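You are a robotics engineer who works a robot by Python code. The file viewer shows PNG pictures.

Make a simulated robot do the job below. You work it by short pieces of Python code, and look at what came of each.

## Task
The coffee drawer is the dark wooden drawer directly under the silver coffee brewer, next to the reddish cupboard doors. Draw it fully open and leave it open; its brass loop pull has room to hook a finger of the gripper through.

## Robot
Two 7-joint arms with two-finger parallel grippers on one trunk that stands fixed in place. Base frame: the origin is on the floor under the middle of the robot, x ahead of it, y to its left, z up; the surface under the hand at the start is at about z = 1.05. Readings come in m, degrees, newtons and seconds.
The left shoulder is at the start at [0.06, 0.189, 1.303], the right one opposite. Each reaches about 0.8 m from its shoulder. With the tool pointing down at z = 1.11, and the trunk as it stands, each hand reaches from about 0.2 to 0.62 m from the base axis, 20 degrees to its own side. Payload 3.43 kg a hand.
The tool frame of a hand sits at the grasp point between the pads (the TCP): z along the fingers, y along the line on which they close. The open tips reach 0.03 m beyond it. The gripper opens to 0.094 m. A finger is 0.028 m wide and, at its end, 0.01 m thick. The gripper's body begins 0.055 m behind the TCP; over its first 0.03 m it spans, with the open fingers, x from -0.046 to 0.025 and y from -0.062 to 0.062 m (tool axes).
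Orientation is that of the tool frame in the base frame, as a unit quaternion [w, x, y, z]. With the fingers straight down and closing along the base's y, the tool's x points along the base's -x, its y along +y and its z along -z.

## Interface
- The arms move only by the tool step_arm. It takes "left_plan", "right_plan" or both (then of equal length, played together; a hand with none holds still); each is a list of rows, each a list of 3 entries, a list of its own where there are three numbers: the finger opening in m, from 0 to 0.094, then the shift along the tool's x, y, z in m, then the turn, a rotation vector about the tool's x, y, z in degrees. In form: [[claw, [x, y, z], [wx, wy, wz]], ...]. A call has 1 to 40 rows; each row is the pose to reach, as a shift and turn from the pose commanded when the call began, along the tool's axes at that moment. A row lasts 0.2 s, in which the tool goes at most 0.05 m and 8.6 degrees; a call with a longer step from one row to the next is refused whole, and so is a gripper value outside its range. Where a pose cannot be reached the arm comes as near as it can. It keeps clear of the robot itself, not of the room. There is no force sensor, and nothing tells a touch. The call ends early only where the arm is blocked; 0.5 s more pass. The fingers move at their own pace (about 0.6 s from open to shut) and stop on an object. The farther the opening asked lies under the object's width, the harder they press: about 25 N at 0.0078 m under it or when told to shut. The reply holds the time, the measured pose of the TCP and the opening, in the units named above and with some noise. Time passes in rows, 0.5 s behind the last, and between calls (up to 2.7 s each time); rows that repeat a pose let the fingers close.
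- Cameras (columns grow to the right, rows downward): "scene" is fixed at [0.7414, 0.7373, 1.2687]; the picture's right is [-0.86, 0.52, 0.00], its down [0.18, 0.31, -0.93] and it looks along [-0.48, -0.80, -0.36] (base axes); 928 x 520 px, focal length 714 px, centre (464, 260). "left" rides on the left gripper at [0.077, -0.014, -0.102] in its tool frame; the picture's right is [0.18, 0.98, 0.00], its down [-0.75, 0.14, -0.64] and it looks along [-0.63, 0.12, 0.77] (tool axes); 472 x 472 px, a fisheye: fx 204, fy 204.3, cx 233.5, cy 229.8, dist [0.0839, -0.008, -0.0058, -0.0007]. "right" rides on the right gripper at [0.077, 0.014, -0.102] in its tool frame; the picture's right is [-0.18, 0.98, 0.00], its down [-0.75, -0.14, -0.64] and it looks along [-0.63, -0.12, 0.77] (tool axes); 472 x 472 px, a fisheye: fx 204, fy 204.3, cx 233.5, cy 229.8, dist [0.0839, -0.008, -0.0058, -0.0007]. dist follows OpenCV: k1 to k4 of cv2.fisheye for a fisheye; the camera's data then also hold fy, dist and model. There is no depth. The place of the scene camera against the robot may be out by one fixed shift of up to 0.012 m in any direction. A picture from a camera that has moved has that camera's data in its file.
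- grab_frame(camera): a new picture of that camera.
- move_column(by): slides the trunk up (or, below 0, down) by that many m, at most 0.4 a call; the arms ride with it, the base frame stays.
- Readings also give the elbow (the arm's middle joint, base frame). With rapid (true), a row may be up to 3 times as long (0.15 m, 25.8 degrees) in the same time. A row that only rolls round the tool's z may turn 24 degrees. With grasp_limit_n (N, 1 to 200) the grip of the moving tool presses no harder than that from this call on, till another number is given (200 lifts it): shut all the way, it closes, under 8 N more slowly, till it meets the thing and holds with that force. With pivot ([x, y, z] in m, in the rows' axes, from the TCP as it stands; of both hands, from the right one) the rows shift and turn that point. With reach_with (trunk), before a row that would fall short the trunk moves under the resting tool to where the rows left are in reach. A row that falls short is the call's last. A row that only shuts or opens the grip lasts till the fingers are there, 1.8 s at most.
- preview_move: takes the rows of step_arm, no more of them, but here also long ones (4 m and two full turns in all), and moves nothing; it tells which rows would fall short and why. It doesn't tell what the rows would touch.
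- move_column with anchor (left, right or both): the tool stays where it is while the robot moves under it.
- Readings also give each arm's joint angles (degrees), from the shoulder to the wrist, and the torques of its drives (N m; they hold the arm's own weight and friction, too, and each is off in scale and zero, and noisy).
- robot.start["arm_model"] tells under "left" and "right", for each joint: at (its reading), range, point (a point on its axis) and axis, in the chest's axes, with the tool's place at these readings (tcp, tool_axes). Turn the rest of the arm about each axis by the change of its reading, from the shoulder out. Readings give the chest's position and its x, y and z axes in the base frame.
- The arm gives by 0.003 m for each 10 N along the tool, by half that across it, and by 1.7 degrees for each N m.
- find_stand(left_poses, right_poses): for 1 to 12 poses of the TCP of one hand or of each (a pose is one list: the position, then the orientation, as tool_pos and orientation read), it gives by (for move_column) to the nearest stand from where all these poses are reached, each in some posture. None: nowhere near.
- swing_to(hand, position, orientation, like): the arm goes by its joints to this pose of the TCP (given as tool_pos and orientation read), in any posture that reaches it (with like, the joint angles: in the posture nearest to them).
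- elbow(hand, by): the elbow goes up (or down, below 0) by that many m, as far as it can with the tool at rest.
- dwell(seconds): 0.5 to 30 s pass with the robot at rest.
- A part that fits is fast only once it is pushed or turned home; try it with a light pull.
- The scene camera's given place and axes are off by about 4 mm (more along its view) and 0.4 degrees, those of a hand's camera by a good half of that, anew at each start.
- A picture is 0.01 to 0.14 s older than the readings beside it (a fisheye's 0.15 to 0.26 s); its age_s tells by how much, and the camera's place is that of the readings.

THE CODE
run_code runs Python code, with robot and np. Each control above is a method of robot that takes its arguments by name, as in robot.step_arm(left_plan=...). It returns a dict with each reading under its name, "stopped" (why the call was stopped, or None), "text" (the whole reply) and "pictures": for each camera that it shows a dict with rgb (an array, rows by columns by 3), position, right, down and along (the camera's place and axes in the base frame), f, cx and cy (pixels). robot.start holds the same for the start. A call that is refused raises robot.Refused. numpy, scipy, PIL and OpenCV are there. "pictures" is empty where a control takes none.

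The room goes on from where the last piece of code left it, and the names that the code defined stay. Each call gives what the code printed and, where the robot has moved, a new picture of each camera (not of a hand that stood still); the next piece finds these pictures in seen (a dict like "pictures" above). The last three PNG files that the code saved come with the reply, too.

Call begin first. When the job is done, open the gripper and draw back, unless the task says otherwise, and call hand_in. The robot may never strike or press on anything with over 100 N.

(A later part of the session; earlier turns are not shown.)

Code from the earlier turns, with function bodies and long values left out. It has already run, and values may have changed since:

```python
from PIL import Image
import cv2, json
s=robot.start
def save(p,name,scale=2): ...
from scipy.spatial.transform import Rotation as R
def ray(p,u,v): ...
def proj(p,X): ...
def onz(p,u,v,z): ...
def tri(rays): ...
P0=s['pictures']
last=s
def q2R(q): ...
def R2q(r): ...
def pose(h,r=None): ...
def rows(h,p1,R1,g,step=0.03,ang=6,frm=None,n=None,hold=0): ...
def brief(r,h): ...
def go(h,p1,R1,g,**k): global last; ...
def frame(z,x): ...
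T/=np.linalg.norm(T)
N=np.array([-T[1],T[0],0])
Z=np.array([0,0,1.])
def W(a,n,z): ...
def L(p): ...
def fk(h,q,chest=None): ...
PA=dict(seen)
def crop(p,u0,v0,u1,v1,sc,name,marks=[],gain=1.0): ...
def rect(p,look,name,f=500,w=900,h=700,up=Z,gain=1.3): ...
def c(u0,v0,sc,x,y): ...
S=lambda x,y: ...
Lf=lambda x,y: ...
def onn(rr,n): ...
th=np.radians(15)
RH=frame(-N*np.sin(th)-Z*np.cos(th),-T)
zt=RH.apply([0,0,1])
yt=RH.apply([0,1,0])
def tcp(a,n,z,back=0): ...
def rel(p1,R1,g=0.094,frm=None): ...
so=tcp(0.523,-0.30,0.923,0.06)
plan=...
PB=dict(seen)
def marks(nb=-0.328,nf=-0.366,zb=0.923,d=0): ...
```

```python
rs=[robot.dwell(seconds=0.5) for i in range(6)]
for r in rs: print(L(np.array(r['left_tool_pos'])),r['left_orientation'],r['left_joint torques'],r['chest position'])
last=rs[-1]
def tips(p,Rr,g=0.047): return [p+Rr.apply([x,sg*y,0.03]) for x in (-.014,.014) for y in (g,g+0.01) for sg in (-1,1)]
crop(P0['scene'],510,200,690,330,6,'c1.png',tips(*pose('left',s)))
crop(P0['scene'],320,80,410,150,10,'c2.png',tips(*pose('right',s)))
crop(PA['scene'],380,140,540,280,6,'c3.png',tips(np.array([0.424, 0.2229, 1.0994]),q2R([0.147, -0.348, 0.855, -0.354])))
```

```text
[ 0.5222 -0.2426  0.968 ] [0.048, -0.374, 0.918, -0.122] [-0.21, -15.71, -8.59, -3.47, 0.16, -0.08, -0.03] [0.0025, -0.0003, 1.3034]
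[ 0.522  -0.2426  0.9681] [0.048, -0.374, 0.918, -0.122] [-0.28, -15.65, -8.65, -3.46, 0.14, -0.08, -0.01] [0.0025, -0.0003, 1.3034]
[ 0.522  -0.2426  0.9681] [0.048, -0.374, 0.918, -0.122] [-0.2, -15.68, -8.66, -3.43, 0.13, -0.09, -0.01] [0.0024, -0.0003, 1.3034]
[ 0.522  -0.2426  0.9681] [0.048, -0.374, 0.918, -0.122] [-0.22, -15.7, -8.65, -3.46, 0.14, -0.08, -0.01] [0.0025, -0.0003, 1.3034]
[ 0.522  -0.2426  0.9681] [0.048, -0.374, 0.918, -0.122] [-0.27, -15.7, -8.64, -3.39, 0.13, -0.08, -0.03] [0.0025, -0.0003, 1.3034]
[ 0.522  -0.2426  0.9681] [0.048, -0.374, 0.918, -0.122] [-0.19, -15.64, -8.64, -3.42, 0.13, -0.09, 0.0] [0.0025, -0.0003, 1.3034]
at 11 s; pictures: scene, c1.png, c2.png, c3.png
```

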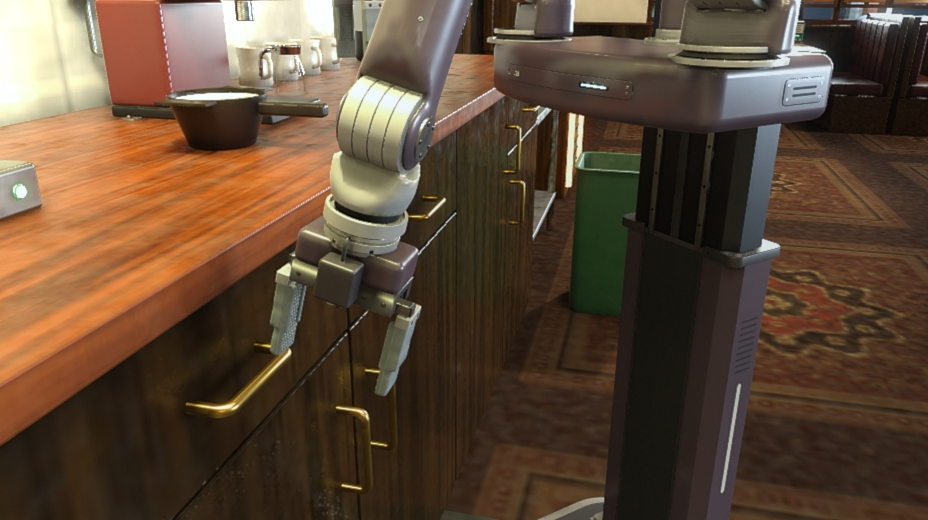

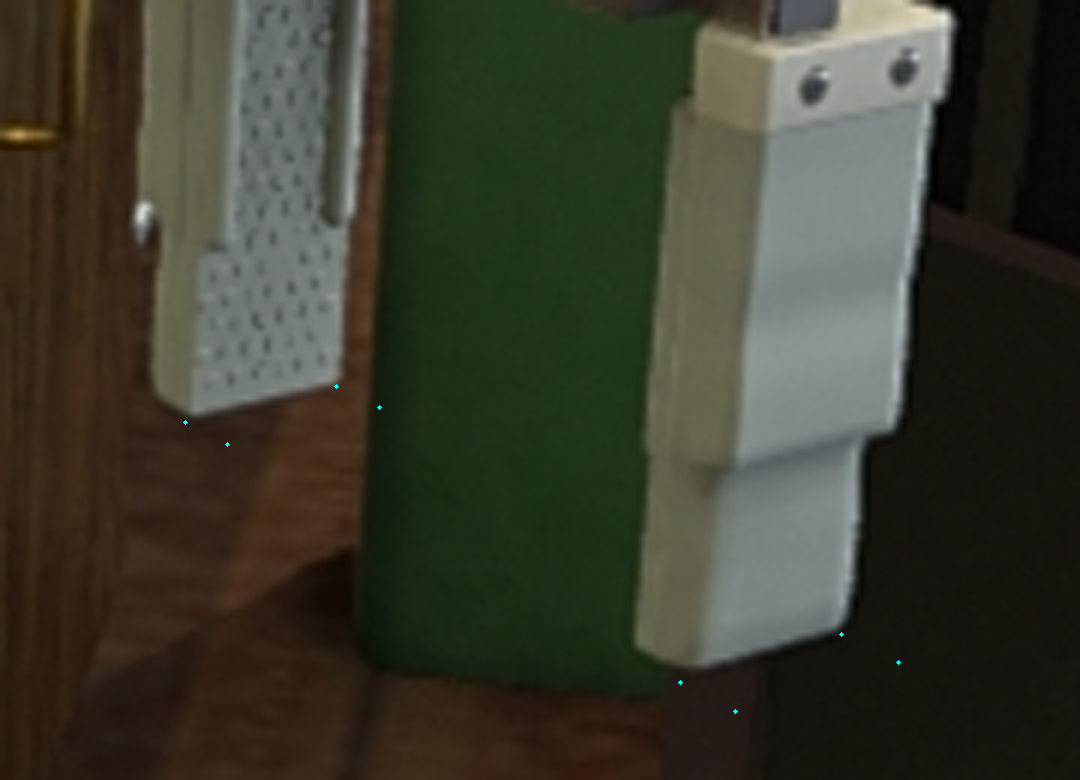

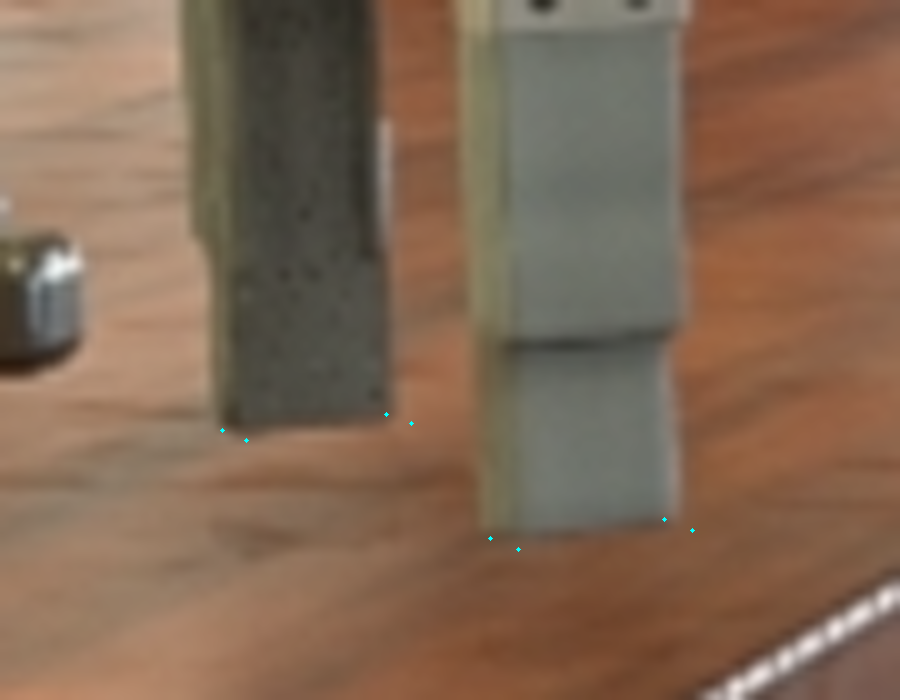

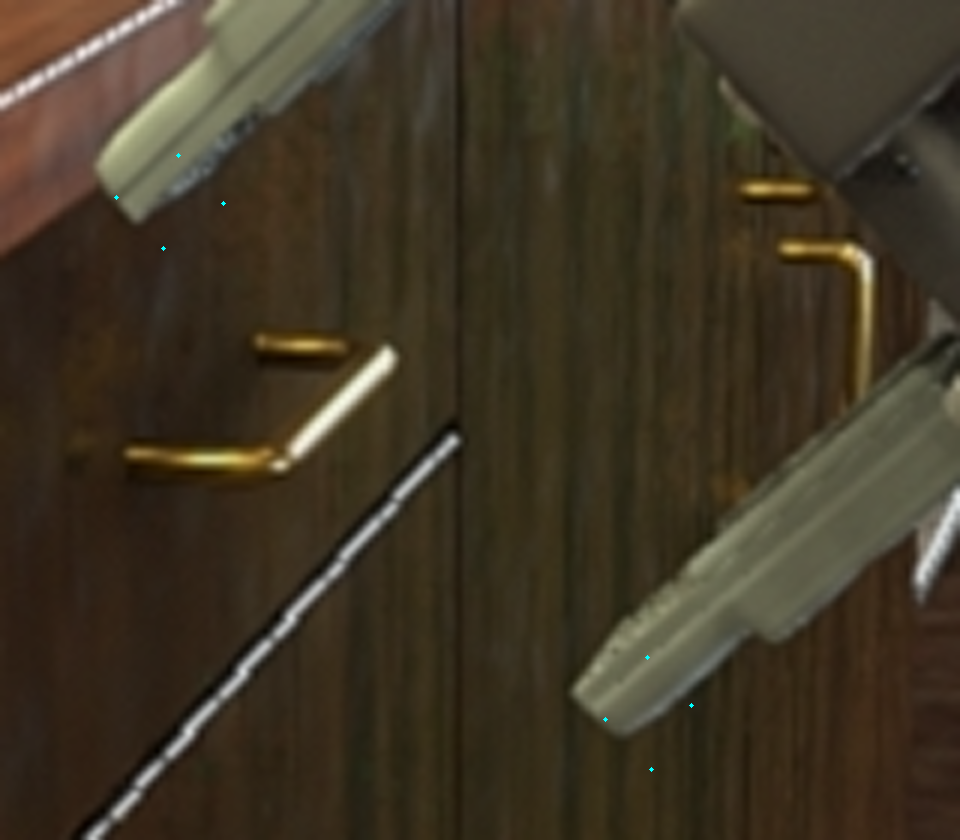

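```python
from scipy.optimize import least_squares
obs=[]
def add(ps,x,y,uv): obs.append((ps[0]+ps[1].apply([x,y,0.03]),np.array(uv)))
pl=pose('left',s);pr=pose('right',s)
add(pl,-.014,-.047,c(510,200,6,193,416));add(pl,.014,-.047,c(510,200,6,341,381));add(pl,-.014,.057,c(510,200,6,697,669));add(pl,.014,.057,c(510,200,6,848,626));add(pl,-.014,.047,c(510,200,6,638,648))
add(pr,-.014,-.047,c(320,80,10,238,432));add(pr,.014,-.047,c(320,80,10,393,415));add(pr,-.014,.057,c(320,80,10,512,537));add(pr,.014,.057,c(320,80,10,681,520))
pa=(np.array([0.424, 0.2229, 1.0994]),q2R([0.147, -0.348, 0.855, -0.354]))
add(pa,-.014,-.047,c(380,140,6,138,222));add(pa,-.014,-.057,c(380,140,6,95,170));add(pa,-.014,.047,c(380,140,6,573,693));add(pa,-.014,.057,c(380,140,6,620,740))
pb=pose('left')
add(pb,-.014,-.047,c(160,240,4,474,463));add(pb,-.014,.047,c(160,240,4,858,611));add(pb,-.014,.057,c(160,240,4,897,627))
def adj(p,x):
    q=dict(p);Rr=R.from_rotvec(x[3:]);q['position']=p['position']+x[:3]
    for k in ('right','down','along'): q[k]=Rr.apply(p[k])
    return q
def res(x):
    q=adj(P0['scene'],x);return np.r_[np.concatenate([proj(q,X)-uv for X,uv in obs])/0.7,x[:3]/0.008,x[3:]/0.007]
sol=least_squares(res,np.zeros(6));XS=sol.x;print(XS,res(XS)[:-6].reshape(-1,2)*.7)
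SC=adj(P0['scene'],XS)
S=lambda x,y: ray(SC,*c(160,320,7,x,y))
LB=lambda x,y: ray(PB['left'],*c(80,60,4,x,y))
for nm,rr in (('foot far',[S(660,195),Lf(465,250),LB(168,131)]),('foot near',[S(182,617),Lf(402,648)]),('corner far',[S(915,208),Lf(562,270),LB(328,138)]),('corner near',[S(455,650),Lf(492,705)])):
    X,e=tri(rr);print(nm,L(X),e)
print('left only',L(tri([Lf(465,250),LB(168,131)])[0]),L(tri([Lf(562,270),LB(328,138)])[0]))
# bar as a line along T: intersect rays in the (n,z) plane
def line2(rr):
    A=[];b=[]
    for o,d in rr:
        o=L(o)[1:];d=L(d)[1:];nn=np.array([-d[1],d[0]])/np.linalg.norm(d);A.append(nn);b.append(nn@o)
    x=np.linalg.lstsq(np.array(A),np.array(b),rcond=None)[0];return x,np.array(A)@x-b
print('bar',line2([S(722,410),Lf(528,480),LB(324,330)]))
print('edge top',line2([ray(SC,250,235),Lf(36,400),ray(P0['right'],400,240)]))
print('edge low',line2([ray(SC,0,445),ray(SC,342,211),Lf(190,300),ray(PB['left'],42,170)]))
```

```text
[ 0.0033  0.0115 -0.0026 -0.0007  0.0049  0.0005] [[ 0.2027 -0.4645]
 [ 0.6279 -0.4548]
 [-1.5068  0.2633]
 [ 0.1707 -0.3028]
 [-0.6645 -0.9234]
 [-0.1373 -0.299 ]
 [ 0.7545 -0.1648]
 [-0.7538 -0.1214]
 [-0.3147 -0.2452]
 [ 1.3526  0.2148]
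 [ 0.7362  0.5081]
 [ 1.0328 -0.6301]
 [ 0.7754 -0.3129]
 [ 0.5011  1.1384]
 [-1.5264  0.8376]
 [-1.0609  0.827 ]]
foot far [ 0.4637 -0.3678  0.9163] [0.0021831736213115773, 0.0027260625867431463, 0.002553276428254322]
foot near [ 0.5861 -0.3658  0.9191] [0.0032714791840581913, 0.0032714791840580608]
corner far [ 0.4606 -0.3273  0.9179] [0.0020598900363387905, 0.003314755214673174, 0.0013379498895594619]
corner near [ 0.5854 -0.3263  0.9191] [0.002022248355193221, 0.002022248355193211]
left only [ 0.4598 -0.3501  0.9356] [ 0.4579 -0.3174  0.9322]
bar (array([-0.3215,  0.9232]), array([-0.0031,  0.0031, -0.    ]))
edge top (array([-0.3485,  1.0475]), array([-0.0023,  0.0022,  0.0002]))
edge low (array([-0.326 ,  1.0244]), array([-0.0005, -0.0011,  0.0026, -0.001 ]))
at 11 s; pictures: none, as the robot has not moved
```

```python
def settle(t=0.6):
    global last
    last=robot.dwell(seconds=t); return last
def hook(r=None):
    p,Rr=pose('left',r); return L(p+Rr.apply([0,-0.047,0]))
r=go('left',tcp(0.524,-0.334,0.92,0.052),RH,0.094,step=0.008,hold=1)
settle(); print(hook(), L(pose('left')[0]-tcp(0.524,-0.334,0.92,0.052)))
```

```text
t 12.8 stopped None left [0.5649, 0.1737, 0.9575] [0.047, -0.374, 0.918, -0.121] g 0.0942 
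  q [2.8, 68.5, 3.0, 80.4, 32.6, 21.2, 11.6] 
  tau [-0.1, -16.77, -8.77, -3.49, 0.19, -0.21, -0.04] elbow [0.3709, 0.2036, 1.3777] chest [0.0027, -0.0005, 1.3034]
[ 0.525  -0.3167  0.9699] [ 0.0011  0.0038 -0.0004]
at 13 s; pictures: scene, left
```

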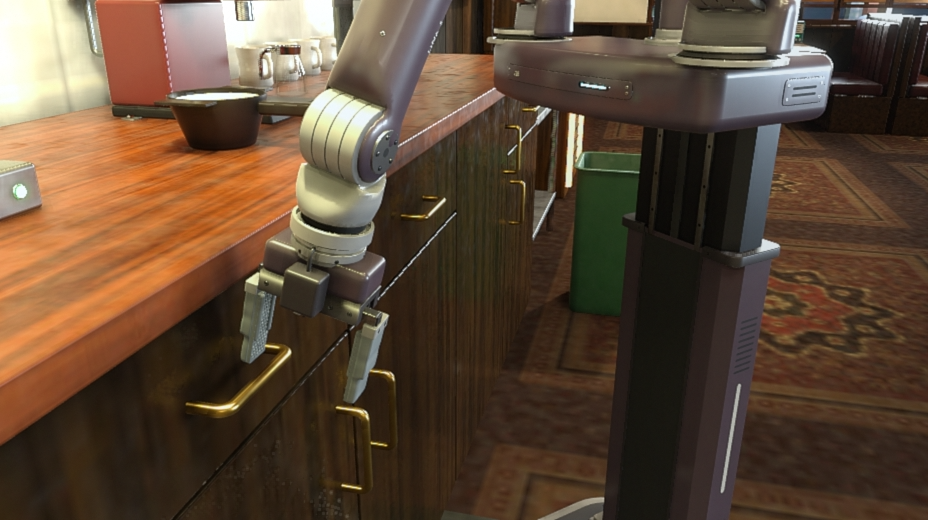

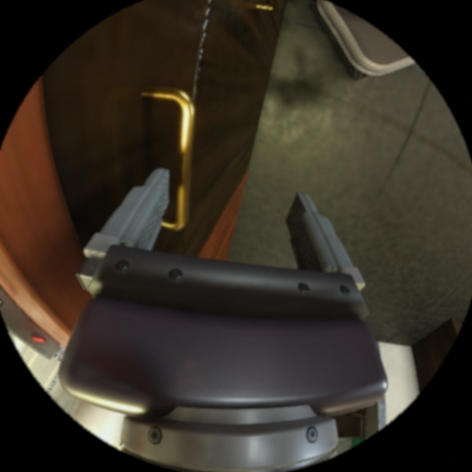

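```python
PC=dict(seen)
p,Rr=pose('left')
M=[p+Rr.apply([0,y,z]) for y in (-0.047,-0.057) for z in (0.03,0.052,0.08)]
crop(adj(PC['scene'],XS),150,200,410,440,4,'c1.png',M,gain=1.3)
crop(PC['left'],20,60,270,300,4,'c2.png',M,gain=1.3)
```

```text
at 13 s; pictures: c1.png, c2.png
```

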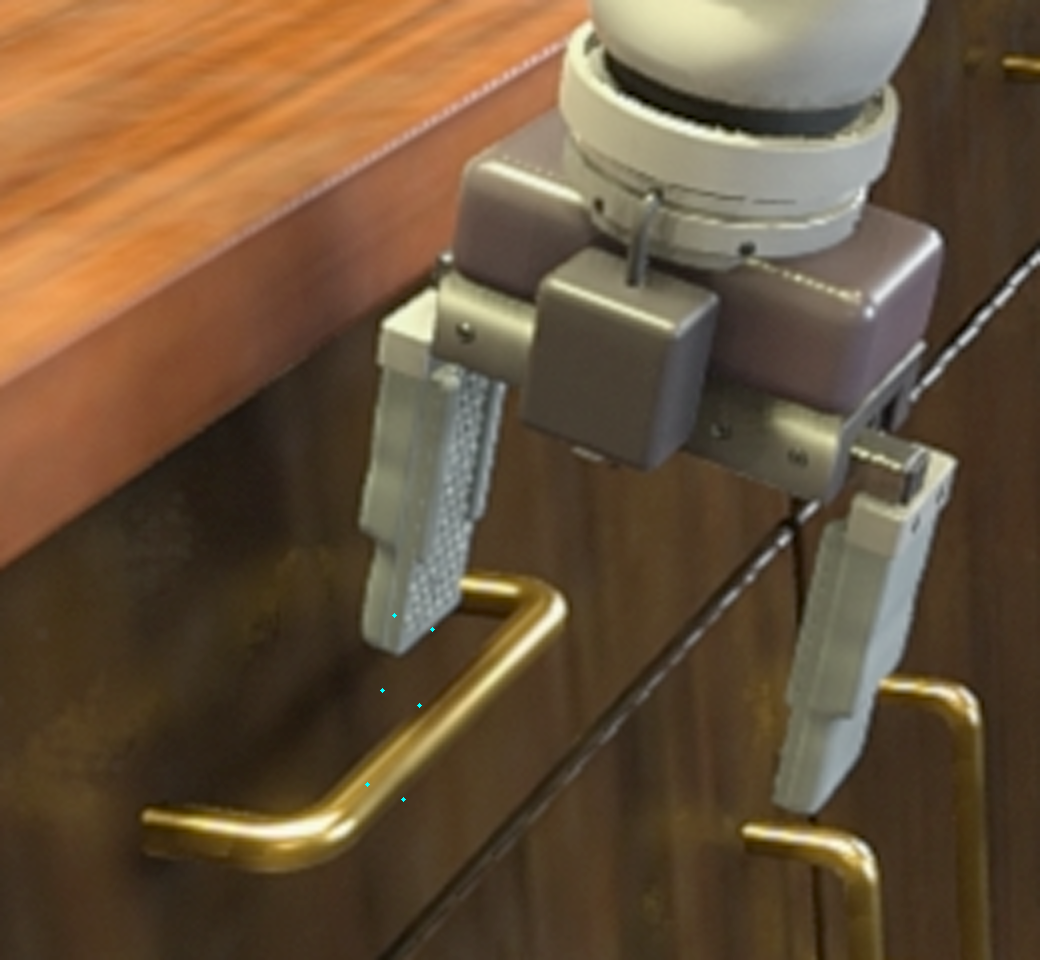

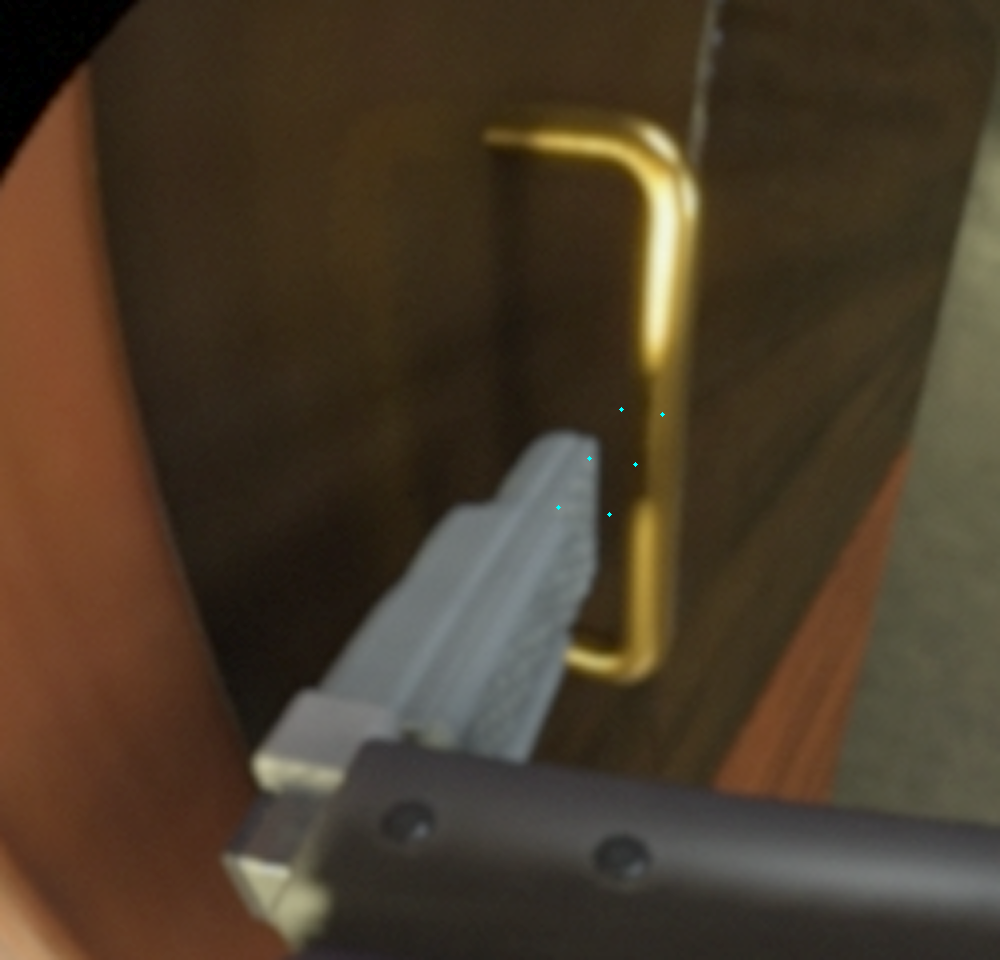

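```python
def step(d,n=1,g=0.094,hold=0,quiet=False):
    # d: shift in (a,n,z); commanded orientation stays RH
    global last
    v=RH.inv().apply(W(*d))
    pl=[[g,(v*i/n).tolist(),[0,0,0]] for i in range(1,n+1)]; pl+=[pl[-1]]*hold
    last=robot.step_arm(left_plan=pl)
    if not quiet: print(last['t'],last['stopped'],hook(),last['left_grip_width'],last['left_joint torques'])
    return last
step([0,-0.004,0],hold=1)
step(L(zt)*0.028,n=5,hold=1)
```

```text
14.1 None [ 0.5253 -0.322   0.9696] 0.0942 [-0.53, -16.07, -8.82, -3.98, 0.22, -0.21, -0.05]
15.4 None [ 0.5242 -0.329   0.942 ] 0.0942 [-0.31, -17.1, -8.88, -3.47, 0.21, -0.22, -0.05]
at 15 s; pictures: scene, left
```

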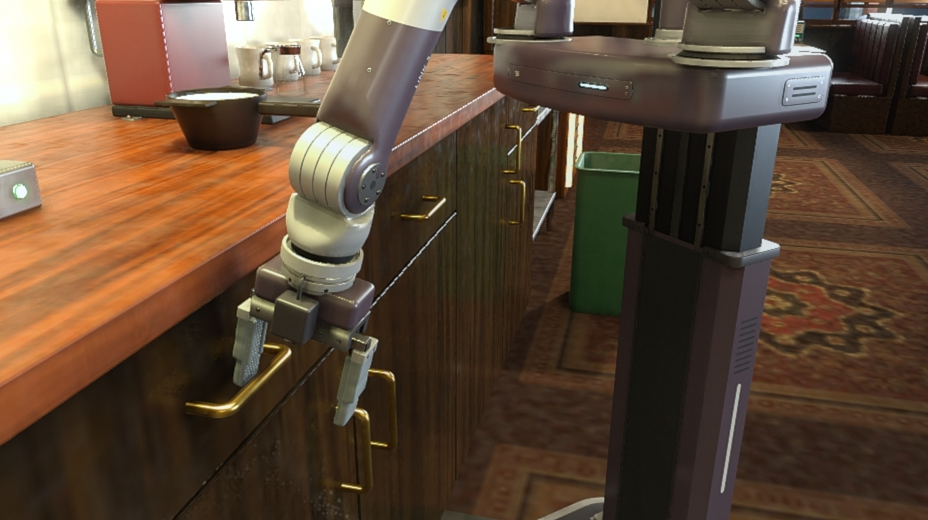

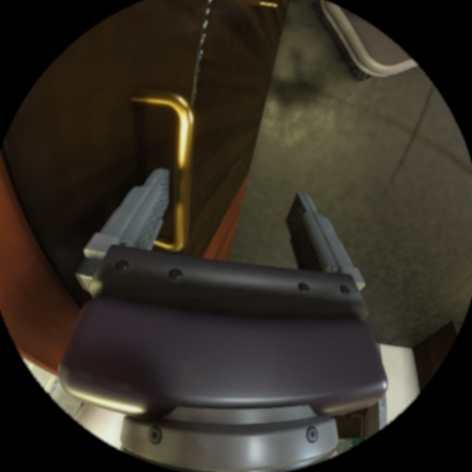

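```python
step(L(zt)*0.025,n=5,hold=1)
settle(); print(hook(),last['left_joint torques'],last['left_orientation'])
```

```text
17.0 None [ 0.5245 -0.3349  0.9194] 0.0942 [-0.08, -16.37, -9.18, -3.99, 0.13, -0.1, -0.01]
[ 0.5246 -0.335   0.9194] [-0.23, -16.81, -9.12, -3.76, 0.14, -0.16, -0.01] [0.048, -0.374, 0.918, -0.122]
at 18 s; pictures: scene, left
```

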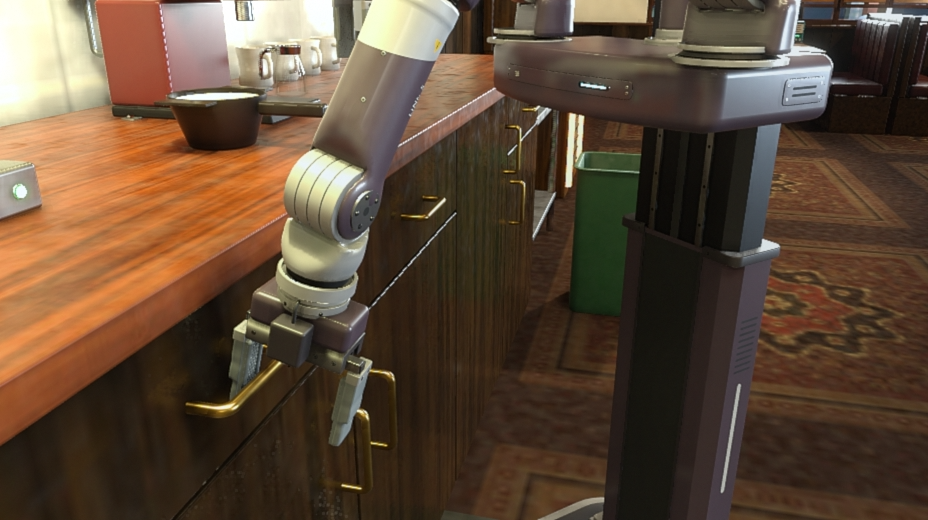

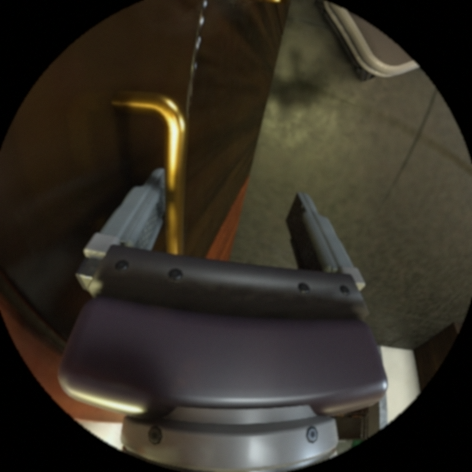

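```python
H0=hook().copy(); cmd=H0.copy(); tau0=np.array(last['left_joint torques']); log=[]
def Fn():
    p,Rr,pts=fk('left',last['left_joint angles'])
    return (last['left_joint torques'][0]+0.2)/(hook()[0]-L(pts[0])[0])
def pull(n,d=0.004,Fmax=35,lagmax=0.008,rowsn=1):
    global cmd
    for i in range(n):
        step([0,d,0],n=rowsn,quiet=True); cmd=cmd+[0,d,0]
        h=hook(); F=Fn(); rot=(RH.inv()*pose('left')[1]).as_rotvec(degrees=True)
        log.append((cmd[1],h,F))
        print('cmd %.4f'%(cmd[1]-H0[1]),'err mm',np.round((h-cmd)*1000,1),'F %.1f'%F,'rot',np.round(rot,1),'g',last['left_grip_width'],last['left_joint torques'],last['stopped'])
        if last['stopped'] or abs(F)>Fmax or cmd[1]-h[1]>lagmax: print('halt'); return False
    return True
pull(10)
```

```text
cmd 0.0040 err mm [-0.9 -0.3 -0.7] F 2.9 rot [-0.1  0.3  0.1] g 0.0942 [0.81, -16.18, -8.25, -3.22, -0.03, -0.09, -0.02] None
cmd 0.0080 err mm [-0.4 -0.3  0.6] F 1.9 rot [0.1 0.2 0.1] g 0.0942 [0.48, -15.58, -8.55, -3.3, -0.08, -0.09, 0.02] None
cmd 0.0120 err mm [ 0.2 -0.5  0.4] F 2.5 rot [0.1 0.2 0.1] g 0.0942 [0.66, -15.53, -8.56, -3.27, -0.09, -0.1, 0.01] None
cmd 0.0160 err mm [ 0.5 -1.9 -0.9] F 2.8 rot [ 0.1  0.2 -0. ] g 0.0942 [0.79, -15.31, -7.54, -2.36, -0.19, 0.23, -0.04] None
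cmd 0.0200 err mm [ 0.4 -1.5  0.1] F 3.4 rot [-0.   0.2  0.2] g 0.0942 [0.99, -15.4, -8.53, -3.29, -0.09, -0.16, 0.04] None
cmd 0.0240 err mm [ 0.3 -1.7  0.4] F 2.7 rot [-0.   0.2  0.2] g 0.0942 [0.76, -15.35, -8.38, -3.28, -0.08, -0.16, 0.01] None
cmd 0.0280 err mm [ 0.1 -1.1  0.3] F 2.5 rot [ 0.1  0.2 -0. ] g 0.0942 [0.69, -15.18, -8.2, -2.99, -0.07, 0.04, -0.02] None
cmd 0.0320 err mm [-0.6 -1.3  0.2] F 1.9 rot [ 0.2  0.2 -0. ] g 0.0942 [0.48, -14.77, -7.09, -2.3, -0.04, 0.1, -0.1] None
cmd 0.0360 err mm [ 1.6 -1.5 -0.5] F 2.1 rot [0.1 0.2 0.1] g 0.0942 [0.54, -15.62, -7.56, -2.32, 0.01, 0.1, -0.09] None
cmd 0.0400 err mm [-1.8 -2.6  0.8] F 3.4 rot [ 0.1  0.1 -0. ] g 0.0942 [0.98, -14.94, -7.84, -2.03, -0.12, 0.13, -0.03] None
at 24 s; pictures: scene, left
```

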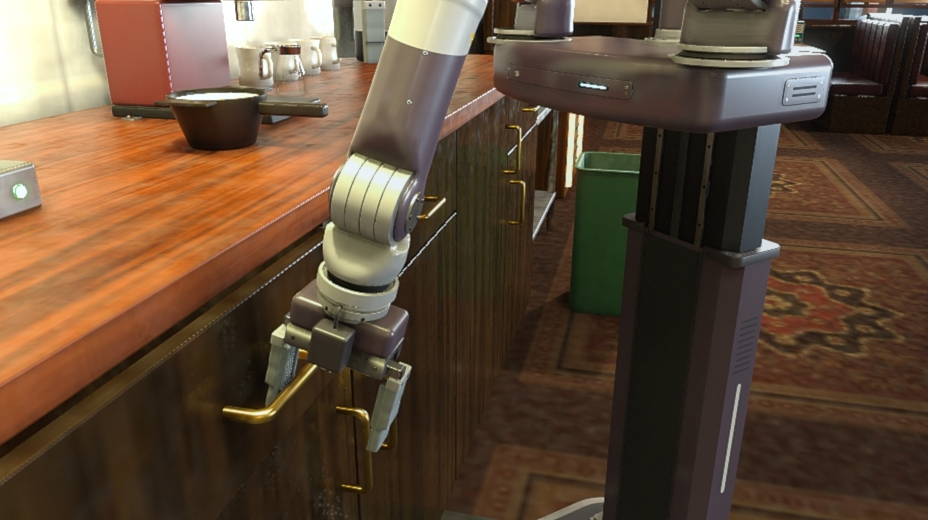

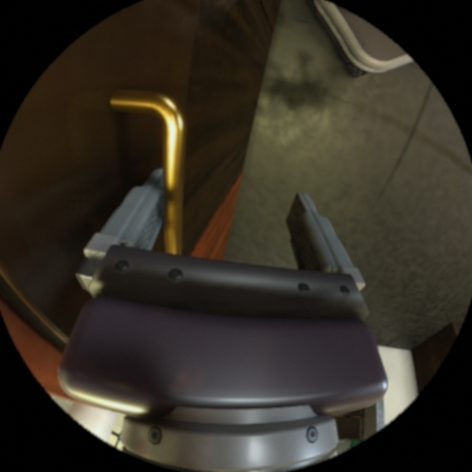

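```python
pull(30,d=0.005,Fmax=12,lagmax=0.006)
```

```text
cmd 0.0450 err mm [-1.4 -1.9  0.7] F 2.3 rot [ 0.1  0.1 -0. ] g 0.0942 [0.6, -14.5, -7.87, -2.78, -0.12, -0.15, 0.02] None
cmd 0.0500 err mm [-0.5 -1.9 -0.9] F 2.2 rot [-0.   0.1 -0. ] g 0.0942 [0.57, -15.63, -7.58, -2.1, -0.13, 0.03, -0.03] None
cmd 0.0550 err mm [-0.7 -1.2 -1. ] F 0.8 rot [-0.   0.1 -0. ] g 0.0942 [0.09, -14.54, -7.72, -2.34, -0.13, 0.09, -0.04] None
cmd 0.0600 err mm [-1.  -1.8 -1. ] F 3.0 rot [-0.1  0.3  0.2] g 0.0942 [0.86, -15.74, -7.56, -2.3, 0.05, -0.22, -0.06] None
cmd 0.0650 err mm [-0.8 -2.2 -0.2] F 2.2 rot [-0.1  0.3  0.2] g 0.0942 [0.58, -14.86, -8.12, -2.78, -0.06, -0.19, 0.03] None
cmd 0.0700 err mm [ 0.3 -2.1 -1.1] F 2.1 rot [-0.1  0.3  0.2] g 0.0942 [0.55, -14.84, -8.1, -2.48, -0.03, -0.18, 0.02] None
cmd 0.0750 err mm [-0.5 -1.6 -0.4] F 2.0 rot [-0.1  0.3  0.2] g 0.0942 [0.5, -14.71, -8.02, -2.44, -0.04, -0.19, 0.01] None
cmd 0.0800 err mm [ 1.  -2.8 -0.5] F 2.8 rot [-0.1  0.3  0.2] g 0.0942 [0.79, -14.7, -8.1, -2.3, -0.07, -0.22, 0.02] None
cmd 0.0850 err mm [-0.2 -2.9 -0.7] F 0.8 rot [-0.   0.1 -0. ] g 0.0942 [0.07, -14.2, -7.59, -1.89, -0.11, -0.05, -0.03] None
cmd 0.0900 err mm [-0.3 -2.3  0.4] F 2.3 rot [0.1 0.2 0.1] g 0.0942 [0.6, -14.99, -7.17, -1.79, 0.0, -0.03, -0.05] None
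cmd 0.0950 err mm [-0.9 -1.8 -1.3] F 2.7 rot [0.  0.3 0.1] g 0.0942 [0.73, -15.05, -7.81, -2.04, -0.06, -0.17, 0.0] None
cmd 0.1000 err mm [-0.2 -1.1  0.4] F 3.2 rot [0.1 0.2 0.1] g 0.0942 [0.93, -15.11, -7.44, -2.12, -0.04, -0.17, -0.06] None
cmd 0.1050 err mm [ 0.1 -1.3  1.1] F 1.6 rot [0.1 0.2 0.1] g 0.0942 [0.37, -14.24, -7.81, -2.25, -0.03, -0.28, 0.01] None
cmd 0.1100 err mm [-0.8 -0.8  2.1] F 0.6 rot [0.1 0.2 0.1] g 0.0942 [0.02, -13.93, -7.42, -1.74, -0.1, -0.02, -0.02] None
cmd 0.1150 err mm [-0.8 -0.6  1.5] F 1.7 rot [0.2 0.2 0.1] g 0.0942 [0.4, -13.39, -7.36, -2.04, -0.1, -0.33, 0.03] None
cmd 0.1200 err mm [-1.8 -0.4  0.7] F 2.9 rot [0.1 0.2 0.1] g 0.0942 [0.79, -14.19, -7.92, -2.2, -0.04, -0.17, 0.03] None
cmd 0.1250 err mm [-0.6 -1.3  1.7] F 1.7 rot [0.1 0.2 0.1] g 0.0942 [0.38, -13.98, -7.63, -2.09, -0.05, -0.31, 0.02] None
cmd 0.1300 err mm [ 0.7 -0.6  2.4] F 3.4 rot [ 0.2  0.2 -0. ] g 0.0942 [1.0, -13.49, -7.14, -1.6, -0.09, -0.13, -0.05] None
cmd 0.1350 err mm [-0.6 -1.   1.1] F 0.7 rot [-0.1  0.3  0.1] g 0.0942 [0.06, -13.35, -7.16, -1.49, -0.12, -0.07, -0.03] None
cmd 0.1400 err mm [ 0.4 -0.6  0.1] F 2.8 rot [0.  0.3 0.1] g 0.0942 [0.78, -13.35, -6.19, -1.66, -0.06, -0.27, -0.1] None
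cmd 0.1450 err mm [0.3 1.  1.8] F 2.4 rot [-0.1  0.3  0.1] g 0.0942 [0.62, -14.16, -7.0, -1.72, 0.03, -0.15, -0.07] None
cmd 0.1500 err mm [ 0.4 -1.7  0.3] F 1.6 rot [-0.1  0.3  0.1] g 0.0942 [0.36, -11.83, -5.54, -1.44, -0.12, -0.27, -0.16] None
cmd 0.1550 err mm [-0.6 -1.2  1.3] F 2.0 rot [-0.1  0.3  0.1] g 0.0942 [0.51, -13.61, -7.59, -1.89, -0.03, -0.25, 0.04] None
cmd 0.1600 err mm [-1.4  0.4  1.6] F 0.7 rot [ 0.1  0.2 -0. ] g 0.0942 [0.05, -13.34, -7.23, -1.55, -0.1, -0.16, -0.01] None
cmd 0.1650 err mm [-0.4 -1.3  1.3] F 2.4 rot [0.2 0.1 0.1] g 0.0942 [0.62, -12.8, -6.25, -1.64, -0.05, -0.22, -0.05] None
cmd 0.1700 err mm [-0.8 -0.9  2.2] F 1.1 rot [0.1 0.2 0.1] g 0.0942 [0.18, -13.75, -7.54, -1.82, -0.05, -0.38, 0.03] None
cmd 0.1750 err mm [-1.7 -1.6  1.6] F 1.6 rot [ 0.1  0.2 -0. ] g 0.0942 [0.37, -13.07, -6.11, -1.25, -0.07, -0.06, -0.09] None
cmd 0.1800 err mm [-0.4 -1.8  1.6] F 3.7 rot [0.1 0.2 0.2] g 0.0942 [1.1, -13.19, -6.25, -1.7, -0.02, -0.38, -0.08] None
cmd 0.1850 err mm [-0.8 -0.7  0.6] F 2.9 rot [0.1 0.2 0.2] g 0.0942 [0.81, -13.72, -6.8, -1.4, -0.06, -0.16, -0.06] None
cmd 0.1900 err mm [-0.9 -1.8  0.7] F 2.5 rot [0.1 0.2 0.2] g 0.0942 [0.67, -12.76, -6.38, -1.63, -0.04, -0.3, -0.03] None
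at 42 s; pictures: scene, left
```

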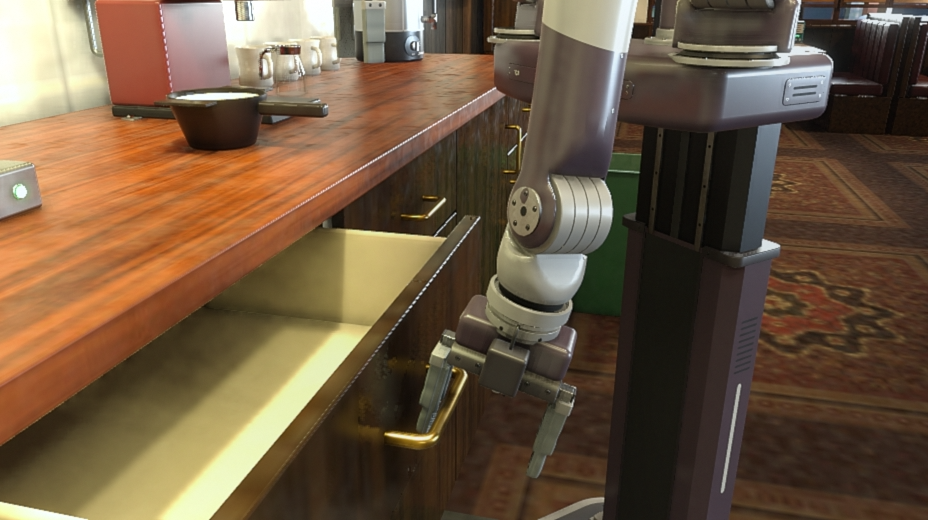

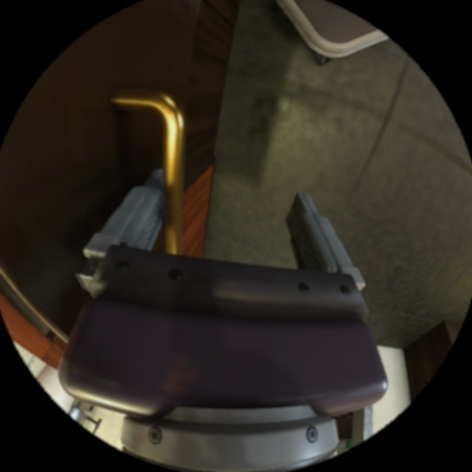

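```python
pull(26,d=0.005,Fmax=12,lagmax=0.006)
```

```text
cmd 0.1950 err mm [-0.8 -0.7  1.2] F 2.2 rot [ 0.1  0.2 -0. ] g 0.0942 [0.56, -13.54, -6.29, -1.21, 0.0, -0.19, -0.11] None
cmd 0.2000 err mm [-1.3 -0.8  0.9] F 1.8 rot [-0.1  0.3  0.1] g 0.0942 [0.44, -13.02, -7.31, -1.89, -0.03, -0.26, 0.03] None
cmd 0.2050 err mm [-0.1 -0.4  0.2] F 1.5 rot [0.  0.3 0.1] g 0.0942 [0.31, -12.41, -6.85, -1.62, -0.08, -0.34, 0.0] None
cmd 0.2100 err mm [-1.2 -1.4  1.2] F 0.9 rot [-0.1  0.3  0.1] g 0.0942 [0.11, -13.08, -7.38, -1.77, -0.04, -0.26, 0.03] None
cmd 0.2150 err mm [ 1.  -2.6  1. ] F 1.6 rot [-0.1  0.3  0.1] g 0.0942 [0.35, -12.9, -7.35, -1.98, -0.04, -0.4, 0.04] None
cmd 0.2200 err mm [ 0.9 -1.7  0.7] F 2.3 rot [0.  0.3 0.1] g 0.0942 [0.61, -12.9, -6.39, -1.26, 0.01, -0.31, -0.06] None
cmd 0.2250 err mm [-0.  -1.4  2. ] F 1.0 rot [-0.1  0.3  0.1] g 0.0942 [0.14, -12.9, -7.38, -1.83, -0.03, -0.28, 0.01] None
cmd 0.2300 err mm [ 0.8 -1.9  0.8] F 2.3 rot [0.  0.3 0.1] g 0.0942 [0.62, -11.86, -6.49, -1.43, -0.13, -0.29, -0.01] None
cmd 0.2350 err mm [-0.8 -1.9  0.8] F 0.4 rot [ 0.1  0.4 -0.1] g 0.0942 [-0.06, -12.68, -7.0, -1.28, -0.12, -0.22, 0.0] None
cmd 0.2400 err mm [-0.1 -1.7  1. ] F 2.1 rot [0.1 0.2 0.1] g 0.0942 [0.54, -12.42, -7.1, -1.88, -0.05, -0.43, 0.03] None
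cmd 0.2450 err mm [ 1.1 -0.6  1.2] F 3.0 rot [-0.   0.1 -0. ] g 0.0942 [0.86, -13.36, -6.82, -1.42, -0.04, -0.23, -0.06] None
cmd 0.2500 err mm [-0.9 -1.6  1. ] F 2.0 rot [0.  0.3 0.2] g 0.0942 [0.51, -12.77, -7.24, -1.67, -0.08, -0.3, 0.01] None
cmd 0.2550 err mm [ 0.1 -2.6  1.4] F 1.2 rot [0.  0.3 0.2] g 0.0942 [0.21, -12.43, -7.06, -1.41, -0.09, -0.18, 0.0] None
cmd 0.2600 err mm [-0.4 -2.4  0.2] F 0.7 rot [ 0.1  0.2 -0. ] g 0.0942 [0.05, -11.94, -6.7, -1.38, -0.11, -0.39, 0.0] None
cmd 0.2650 err mm [ 0.2 -1.6  0.4] F 1.3 rot [0.  0.3 0.1] g 0.0942 [0.25, -12.08, -6.91, -1.63, -0.05, -0.49, 0.03] None
cmd 0.2700 err mm [-0.  -1.4  0.4] F 1.1 rot [0.  0.3 0.1] g 0.0942 [0.19, -12.22, -7.12, -1.7, -0.03, -0.5, 0.04] None
cmd 0.2750 err mm [-1.2 -2.   0.5] F 0.6 rot [-0.   0.4  0. ] g 0.0942 [0.02, -12.06, -6.68, -1.3, -0.12, -0.14, -0.03] None
cmd 0.2800 err mm [-0.1 -1.8  1.4] F 2.8 rot [-0.1  0.3  0.1] g 0.0942 [0.78, -12.07, -6.15, -1.31, -0.08, -0.14, -0.09] None
cmd 0.2850 err mm [-1.5 -2.1  1. ] F 1.1 rot [0.1 0.2 0.1] g 0.0942 [0.18, -11.58, -6.45, -1.18, -0.13, -0.39, -0.02] None
cmd 0.2900 err mm [-2.  -3.8  0.2] F 0.8 rot [0.  0.3 0.1] g 0.0942 [0.08, -12.77, -6.96, -1.48, -0.06, -0.25, -0.01] None
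cmd 0.2950 err mm [-2.8 -3.8  1.5] F 3.6 rot [0.  0.3 0.1] g 0.0942 [1.03, -12.23, -7.01, -2.22, -0.04, -0.37, 0.03] None
cmd 0.3000 err mm [-1.7 -1.5  1.5] F 1.7 rot [0.  0.3 0.1] g 0.0942 [0.38, -12.79, -7.28, -1.63, -0.02, -0.14, 0.02] None
cmd 0.3050 err mm [-0.9 -1.9  1. ] F 2.7 rot [0.1 0.4 0.1] g 0.0942 [0.75, -13.13, -6.65, -1.56, 0.03, -0.31, -0.07] None
cmd 0.3100 err mm [ 1.4 -2.5  1.8] F 2.1 rot [0.  0.3 0.1] g 0.0942 [0.53, -12.44, -6.94, -1.34, -0.08, -0.2, 0.0] None
cmd 0.3150 err mm [-1.5 -1.6  1.8] F 1.0 rot [ 0.1  0.2 -0. ] g 0.0942 [0.15, -11.6, -6.34, -1.16, -0.08, -0.13, -0.05] None
cmd 0.3200 err mm [-1.  -1.7  2.3] F 1.4 rot [0.1 0.2 0.1] g 0.0942 [0.29, -12.81, -7.43, -2.15, 0.0, -0.47, 0.04] None
at 58 s; pictures: scene, left
```

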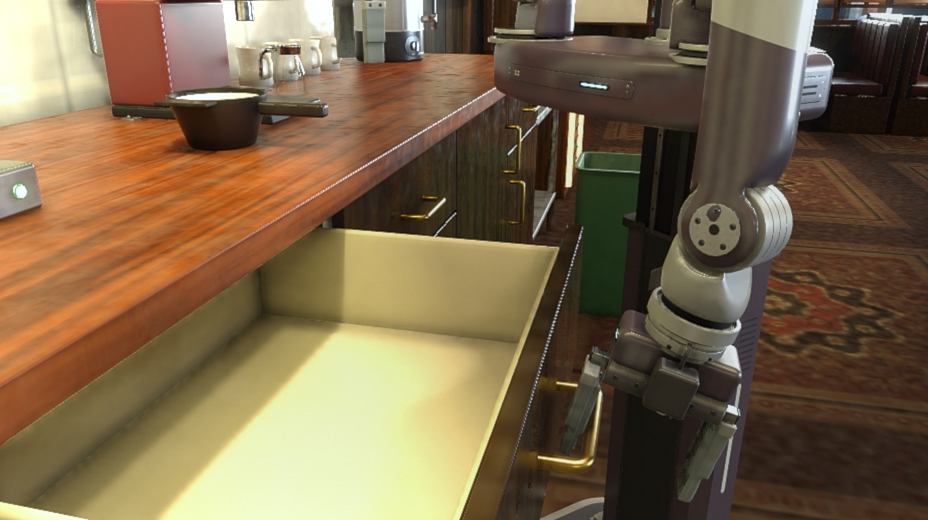

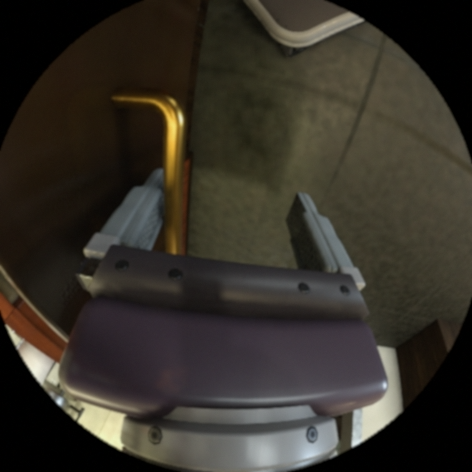

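```python
pull(24,d=0.003,Fmax=10,lagmax=0.007)
```

```text
cmd 0.3230 err mm [ 0.1 -0.3  2.2] F 1.0 rot [0.1 0.1 0.1] g 0.0942 [0.16, -12.75, -7.03, -1.92, 0.04, -0.42, 0.02] None
cmd 0.3260 err mm [-0.2 -0.7  1.6] F 2.5 rot [-0.   0.1  0.2] g 0.0942 [0.68, -12.56, -7.42, -2.16, 0.01, -0.36, 0.03] None
cmd 0.3290 err mm [ 0.5 -0.9  1.6] F 2.9 rot [0.1 0.1 0.1] g 0.0942 [0.82, -12.35, -6.2, -1.69, -0.01, -0.39, -0.06] None
cmd 0.3320 err mm [-0.2 -1.6  1.3] F 2.0 rot [0.2 0.1 0.1] g 0.0942 [0.51, -12.3, -6.34, -1.42, -0.03, -0.49, -0.01] None
cmd 0.3350 err mm [-0.1 -0.9  0.5] F 3.0 rot [0.2 0.1 0.1] g 0.0942 [0.84, -12.17, -6.96, -2.21, 0.01, -0.42, 0.0] None
cmd 0.3380 err mm [ 0.8 -1.7 -0.1] F 1.8 rot [0.1 0.1 0.1] g 0.0942 [0.43, -12.26, -6.43, -1.56, -0.02, -0.42, -0.02] None
cmd 0.3410 err mm [ 0.1 -2.1  0.2] F 2.1 rot [-0.   0.2  0.1] g 0.0942 [0.53, -12.88, -6.73, -1.61, -0.04, -0.33, -0.02] None
cmd 0.3440 err mm [ 0.2 -0.7  0.2] F 0.7 rot [-0.   0.2  0.1] g 0.0942 [0.06, -12.55, -7.24, -2.0, -0.04, -0.37, 0.0] None
cmd 0.3470 err mm [-0.6 -1.4  1.8] F 1.5 rot [0.  0.3 0.1] g 0.0942 [0.33, -12.3, -6.71, -1.26, -0.13, -0.12, -0.03] None
cmd 0.3500 err mm [-0.1 -2.4  1.5] F 2.2 rot [ 0.   0.3 -0. ] g 0.0942 [0.56, -12.53, -7.13, -2.24, -0.03, -0.3, -0.02] None
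cmd 0.3530 err mm [-0.4 -1.2  2.3] F 2.3 rot [-0.1  0.3  0.1] g 0.0942 [0.6, -12.54, -7.19, -1.89, -0.02, -0.25, -0.01] None
cmd 0.3560 err mm [ 0.  -3.   1.3] F 2.4 rot [0.1 0.2 0.1] g 0.0942 [0.64, -12.59, -6.68, -2.1, 0.01, -0.43, -0.03] None
cmd 0.3590 err mm [ 0.1 -2.7  1.2] F 2.3 rot [0.1 0.2 0.1] g 0.0942 [0.62, -12.19, -6.54, -1.64, -0.08, -0.41, -0.03] None
cmd 0.3620 err mm [ 0.1 -2.8  0.2] F 2.1 rot [0.2 0.2 0.1] g 0.0942 [0.53, -12.28, -6.39, -1.75, -0.02, -0.33, -0.05] None
cmd 0.3650 err mm [-0.9 -4.4  1.9] F 6.3 rot [ 0.   0.3 -0. ] g 0.0942 [2.01, -12.91, -6.75, -2.04, -0.17, -1.02, -0.09] None
cmd 0.3680 err mm [-0.9 -7.4  1.8] F 13.4 rot [ 0.1  0.3 -0.1] g 0.0942 [4.48, -12.19, -5.81, -1.34, -0.49, -1.96, -0.26] None
halt
at 66 s; pictures: scene, left
```

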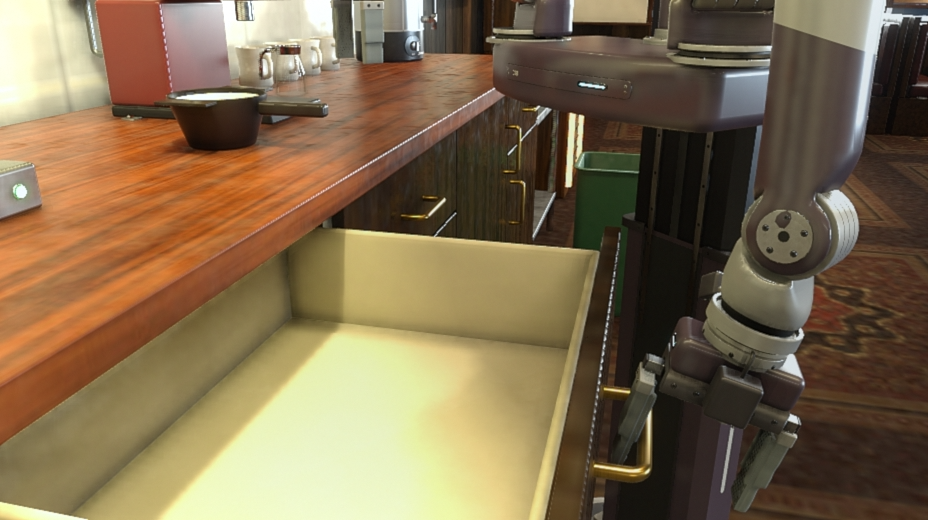

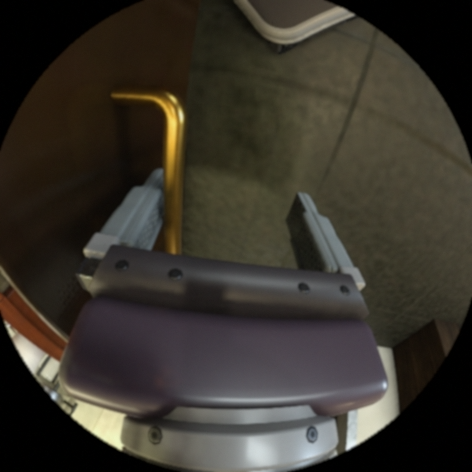

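```python
PD=dict(seen)
pull(1,d=0.003,Fmax=30,lagmax=0.012)
settle(1.0); print(hook()-H0,Fn())
def ona(rr,a):
    o,d=rr; return L(o+d*(a-o@T)/(d@T))
print('back corner',ona(ray(SC,292,320),0.255),'front corner',ona(ray(SC,568,348),0.255))
for i in range(3):
    step([0,-0.004,0],quiet=True); cmd=cmd+[0,-0.004,0]; print(hook()-H0,Fn())
```

```text
cmd 0.3710 err mm [ -0.8 -10.2   1.9] F 23.6 rot [ 0.1  0.4 -0.3] g 0.0943 [8.03, -12.71, -6.44, -2.15, -0.87, -3.8, -0.35] None
[-0.0009  0.3608  0.0019] 25.96057444494625
back corner [ 0.255  -0.4365  0.8413] front corner [ 0.255  -0.0588  0.8495]
[-0.0025  0.3628  0.0025] 14.78789020597654
[0.0001 0.362  0.0013] 1.9702321313802353
[-0.0011  0.3574  0.002 ] -0.8031023685445076
at 70 s; pictures: scene, left
```

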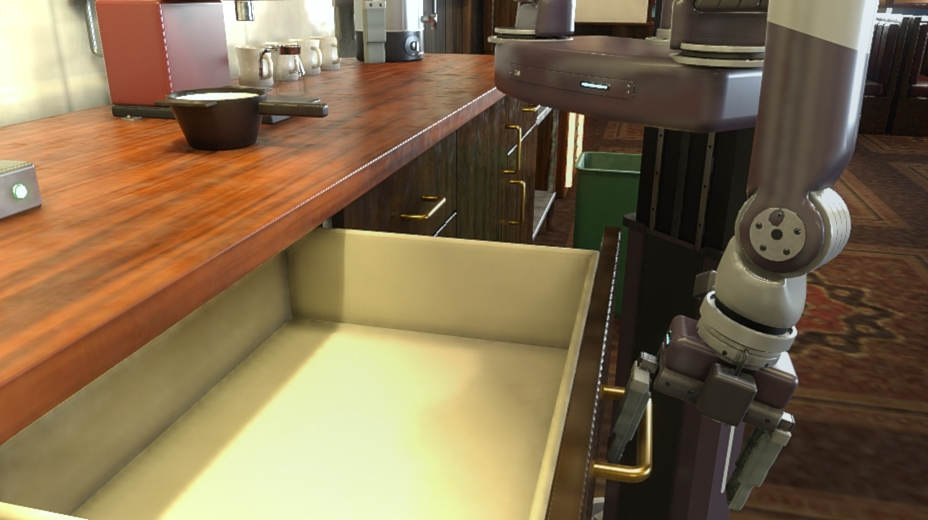

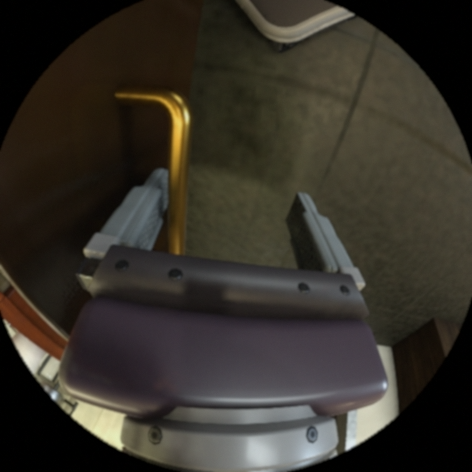

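```python
step(-L(zt)*0.06,n=10,hold=1)
step([0,0.05,0.10],n=8,hold=1)
settle(3.0)
```

```text
72.6 None [0.5245 0.0384 0.9788] 0.0942 [-0.66, -12.32, -7.62, -1.69, 0.01, 0.2, 0.02]
74.9 None [0.5236 0.0874 1.0804] 0.0942 [-0.24, -12.02, -7.88, -2.51, 0.06, 0.22, 0.03]
at 78 s; pictures: scene, left
```

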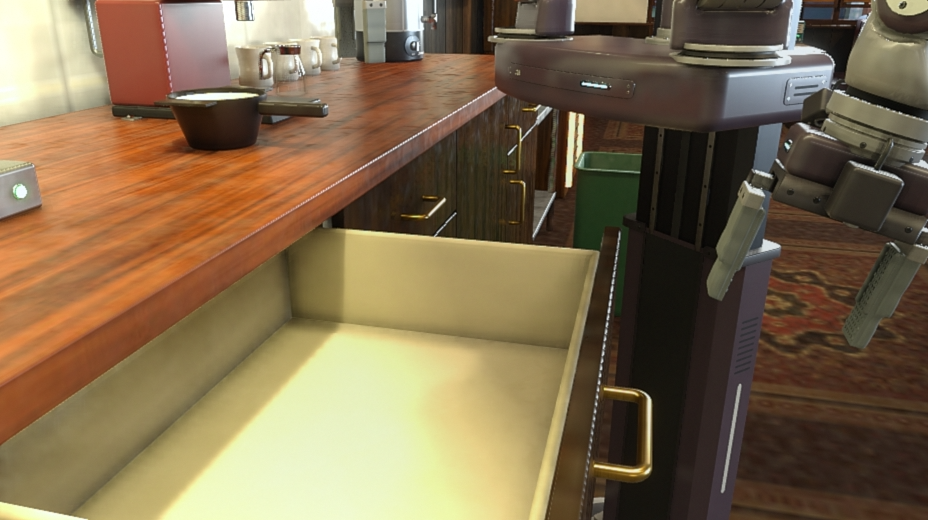

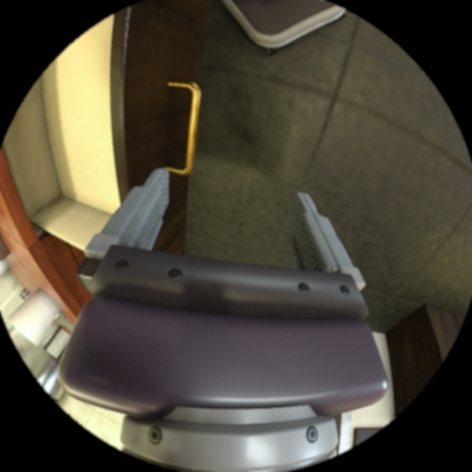

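```python
PE=dict(seen)
a=PD['scene']['rgb'];b=PE['scene']['rgb']
for nm,(u0,v0,u1,v1) in {'front corner':(575,240,612,330),'back corner':(270,250,320,335),'pull':(585,455,625,485)}.items():
    ga=cv2.cvtColor(a[v0:v1,u0:u1],cv2.COLOR_RGB2GRAY);gb=cv2.cvtColor(b[v0-8:v1+8,u0-8:u1+8],cv2.COLOR_RGB2GRAY)
    m=cv2.matchTemplate(gb,ga,cv2.TM_CCOEFF_NORMED);print(nm,np.array(cv2.minMaxLoc(m)[3])-8,m.max())
Image.fromarray(np.vstack([P0['scene']['rgb'],b])).save('cmp.png')
print(hook(),last['left_grip_width'],last['right_grip_width'])
```

```text
front corner [0 0] 0.99377155
back corner [0 0] 0.99297
pull [0 0] 0.9889876
[0.5234 0.0874 1.0804] 0.0942 0.094
at 78 s; pictures: cmp.png
```

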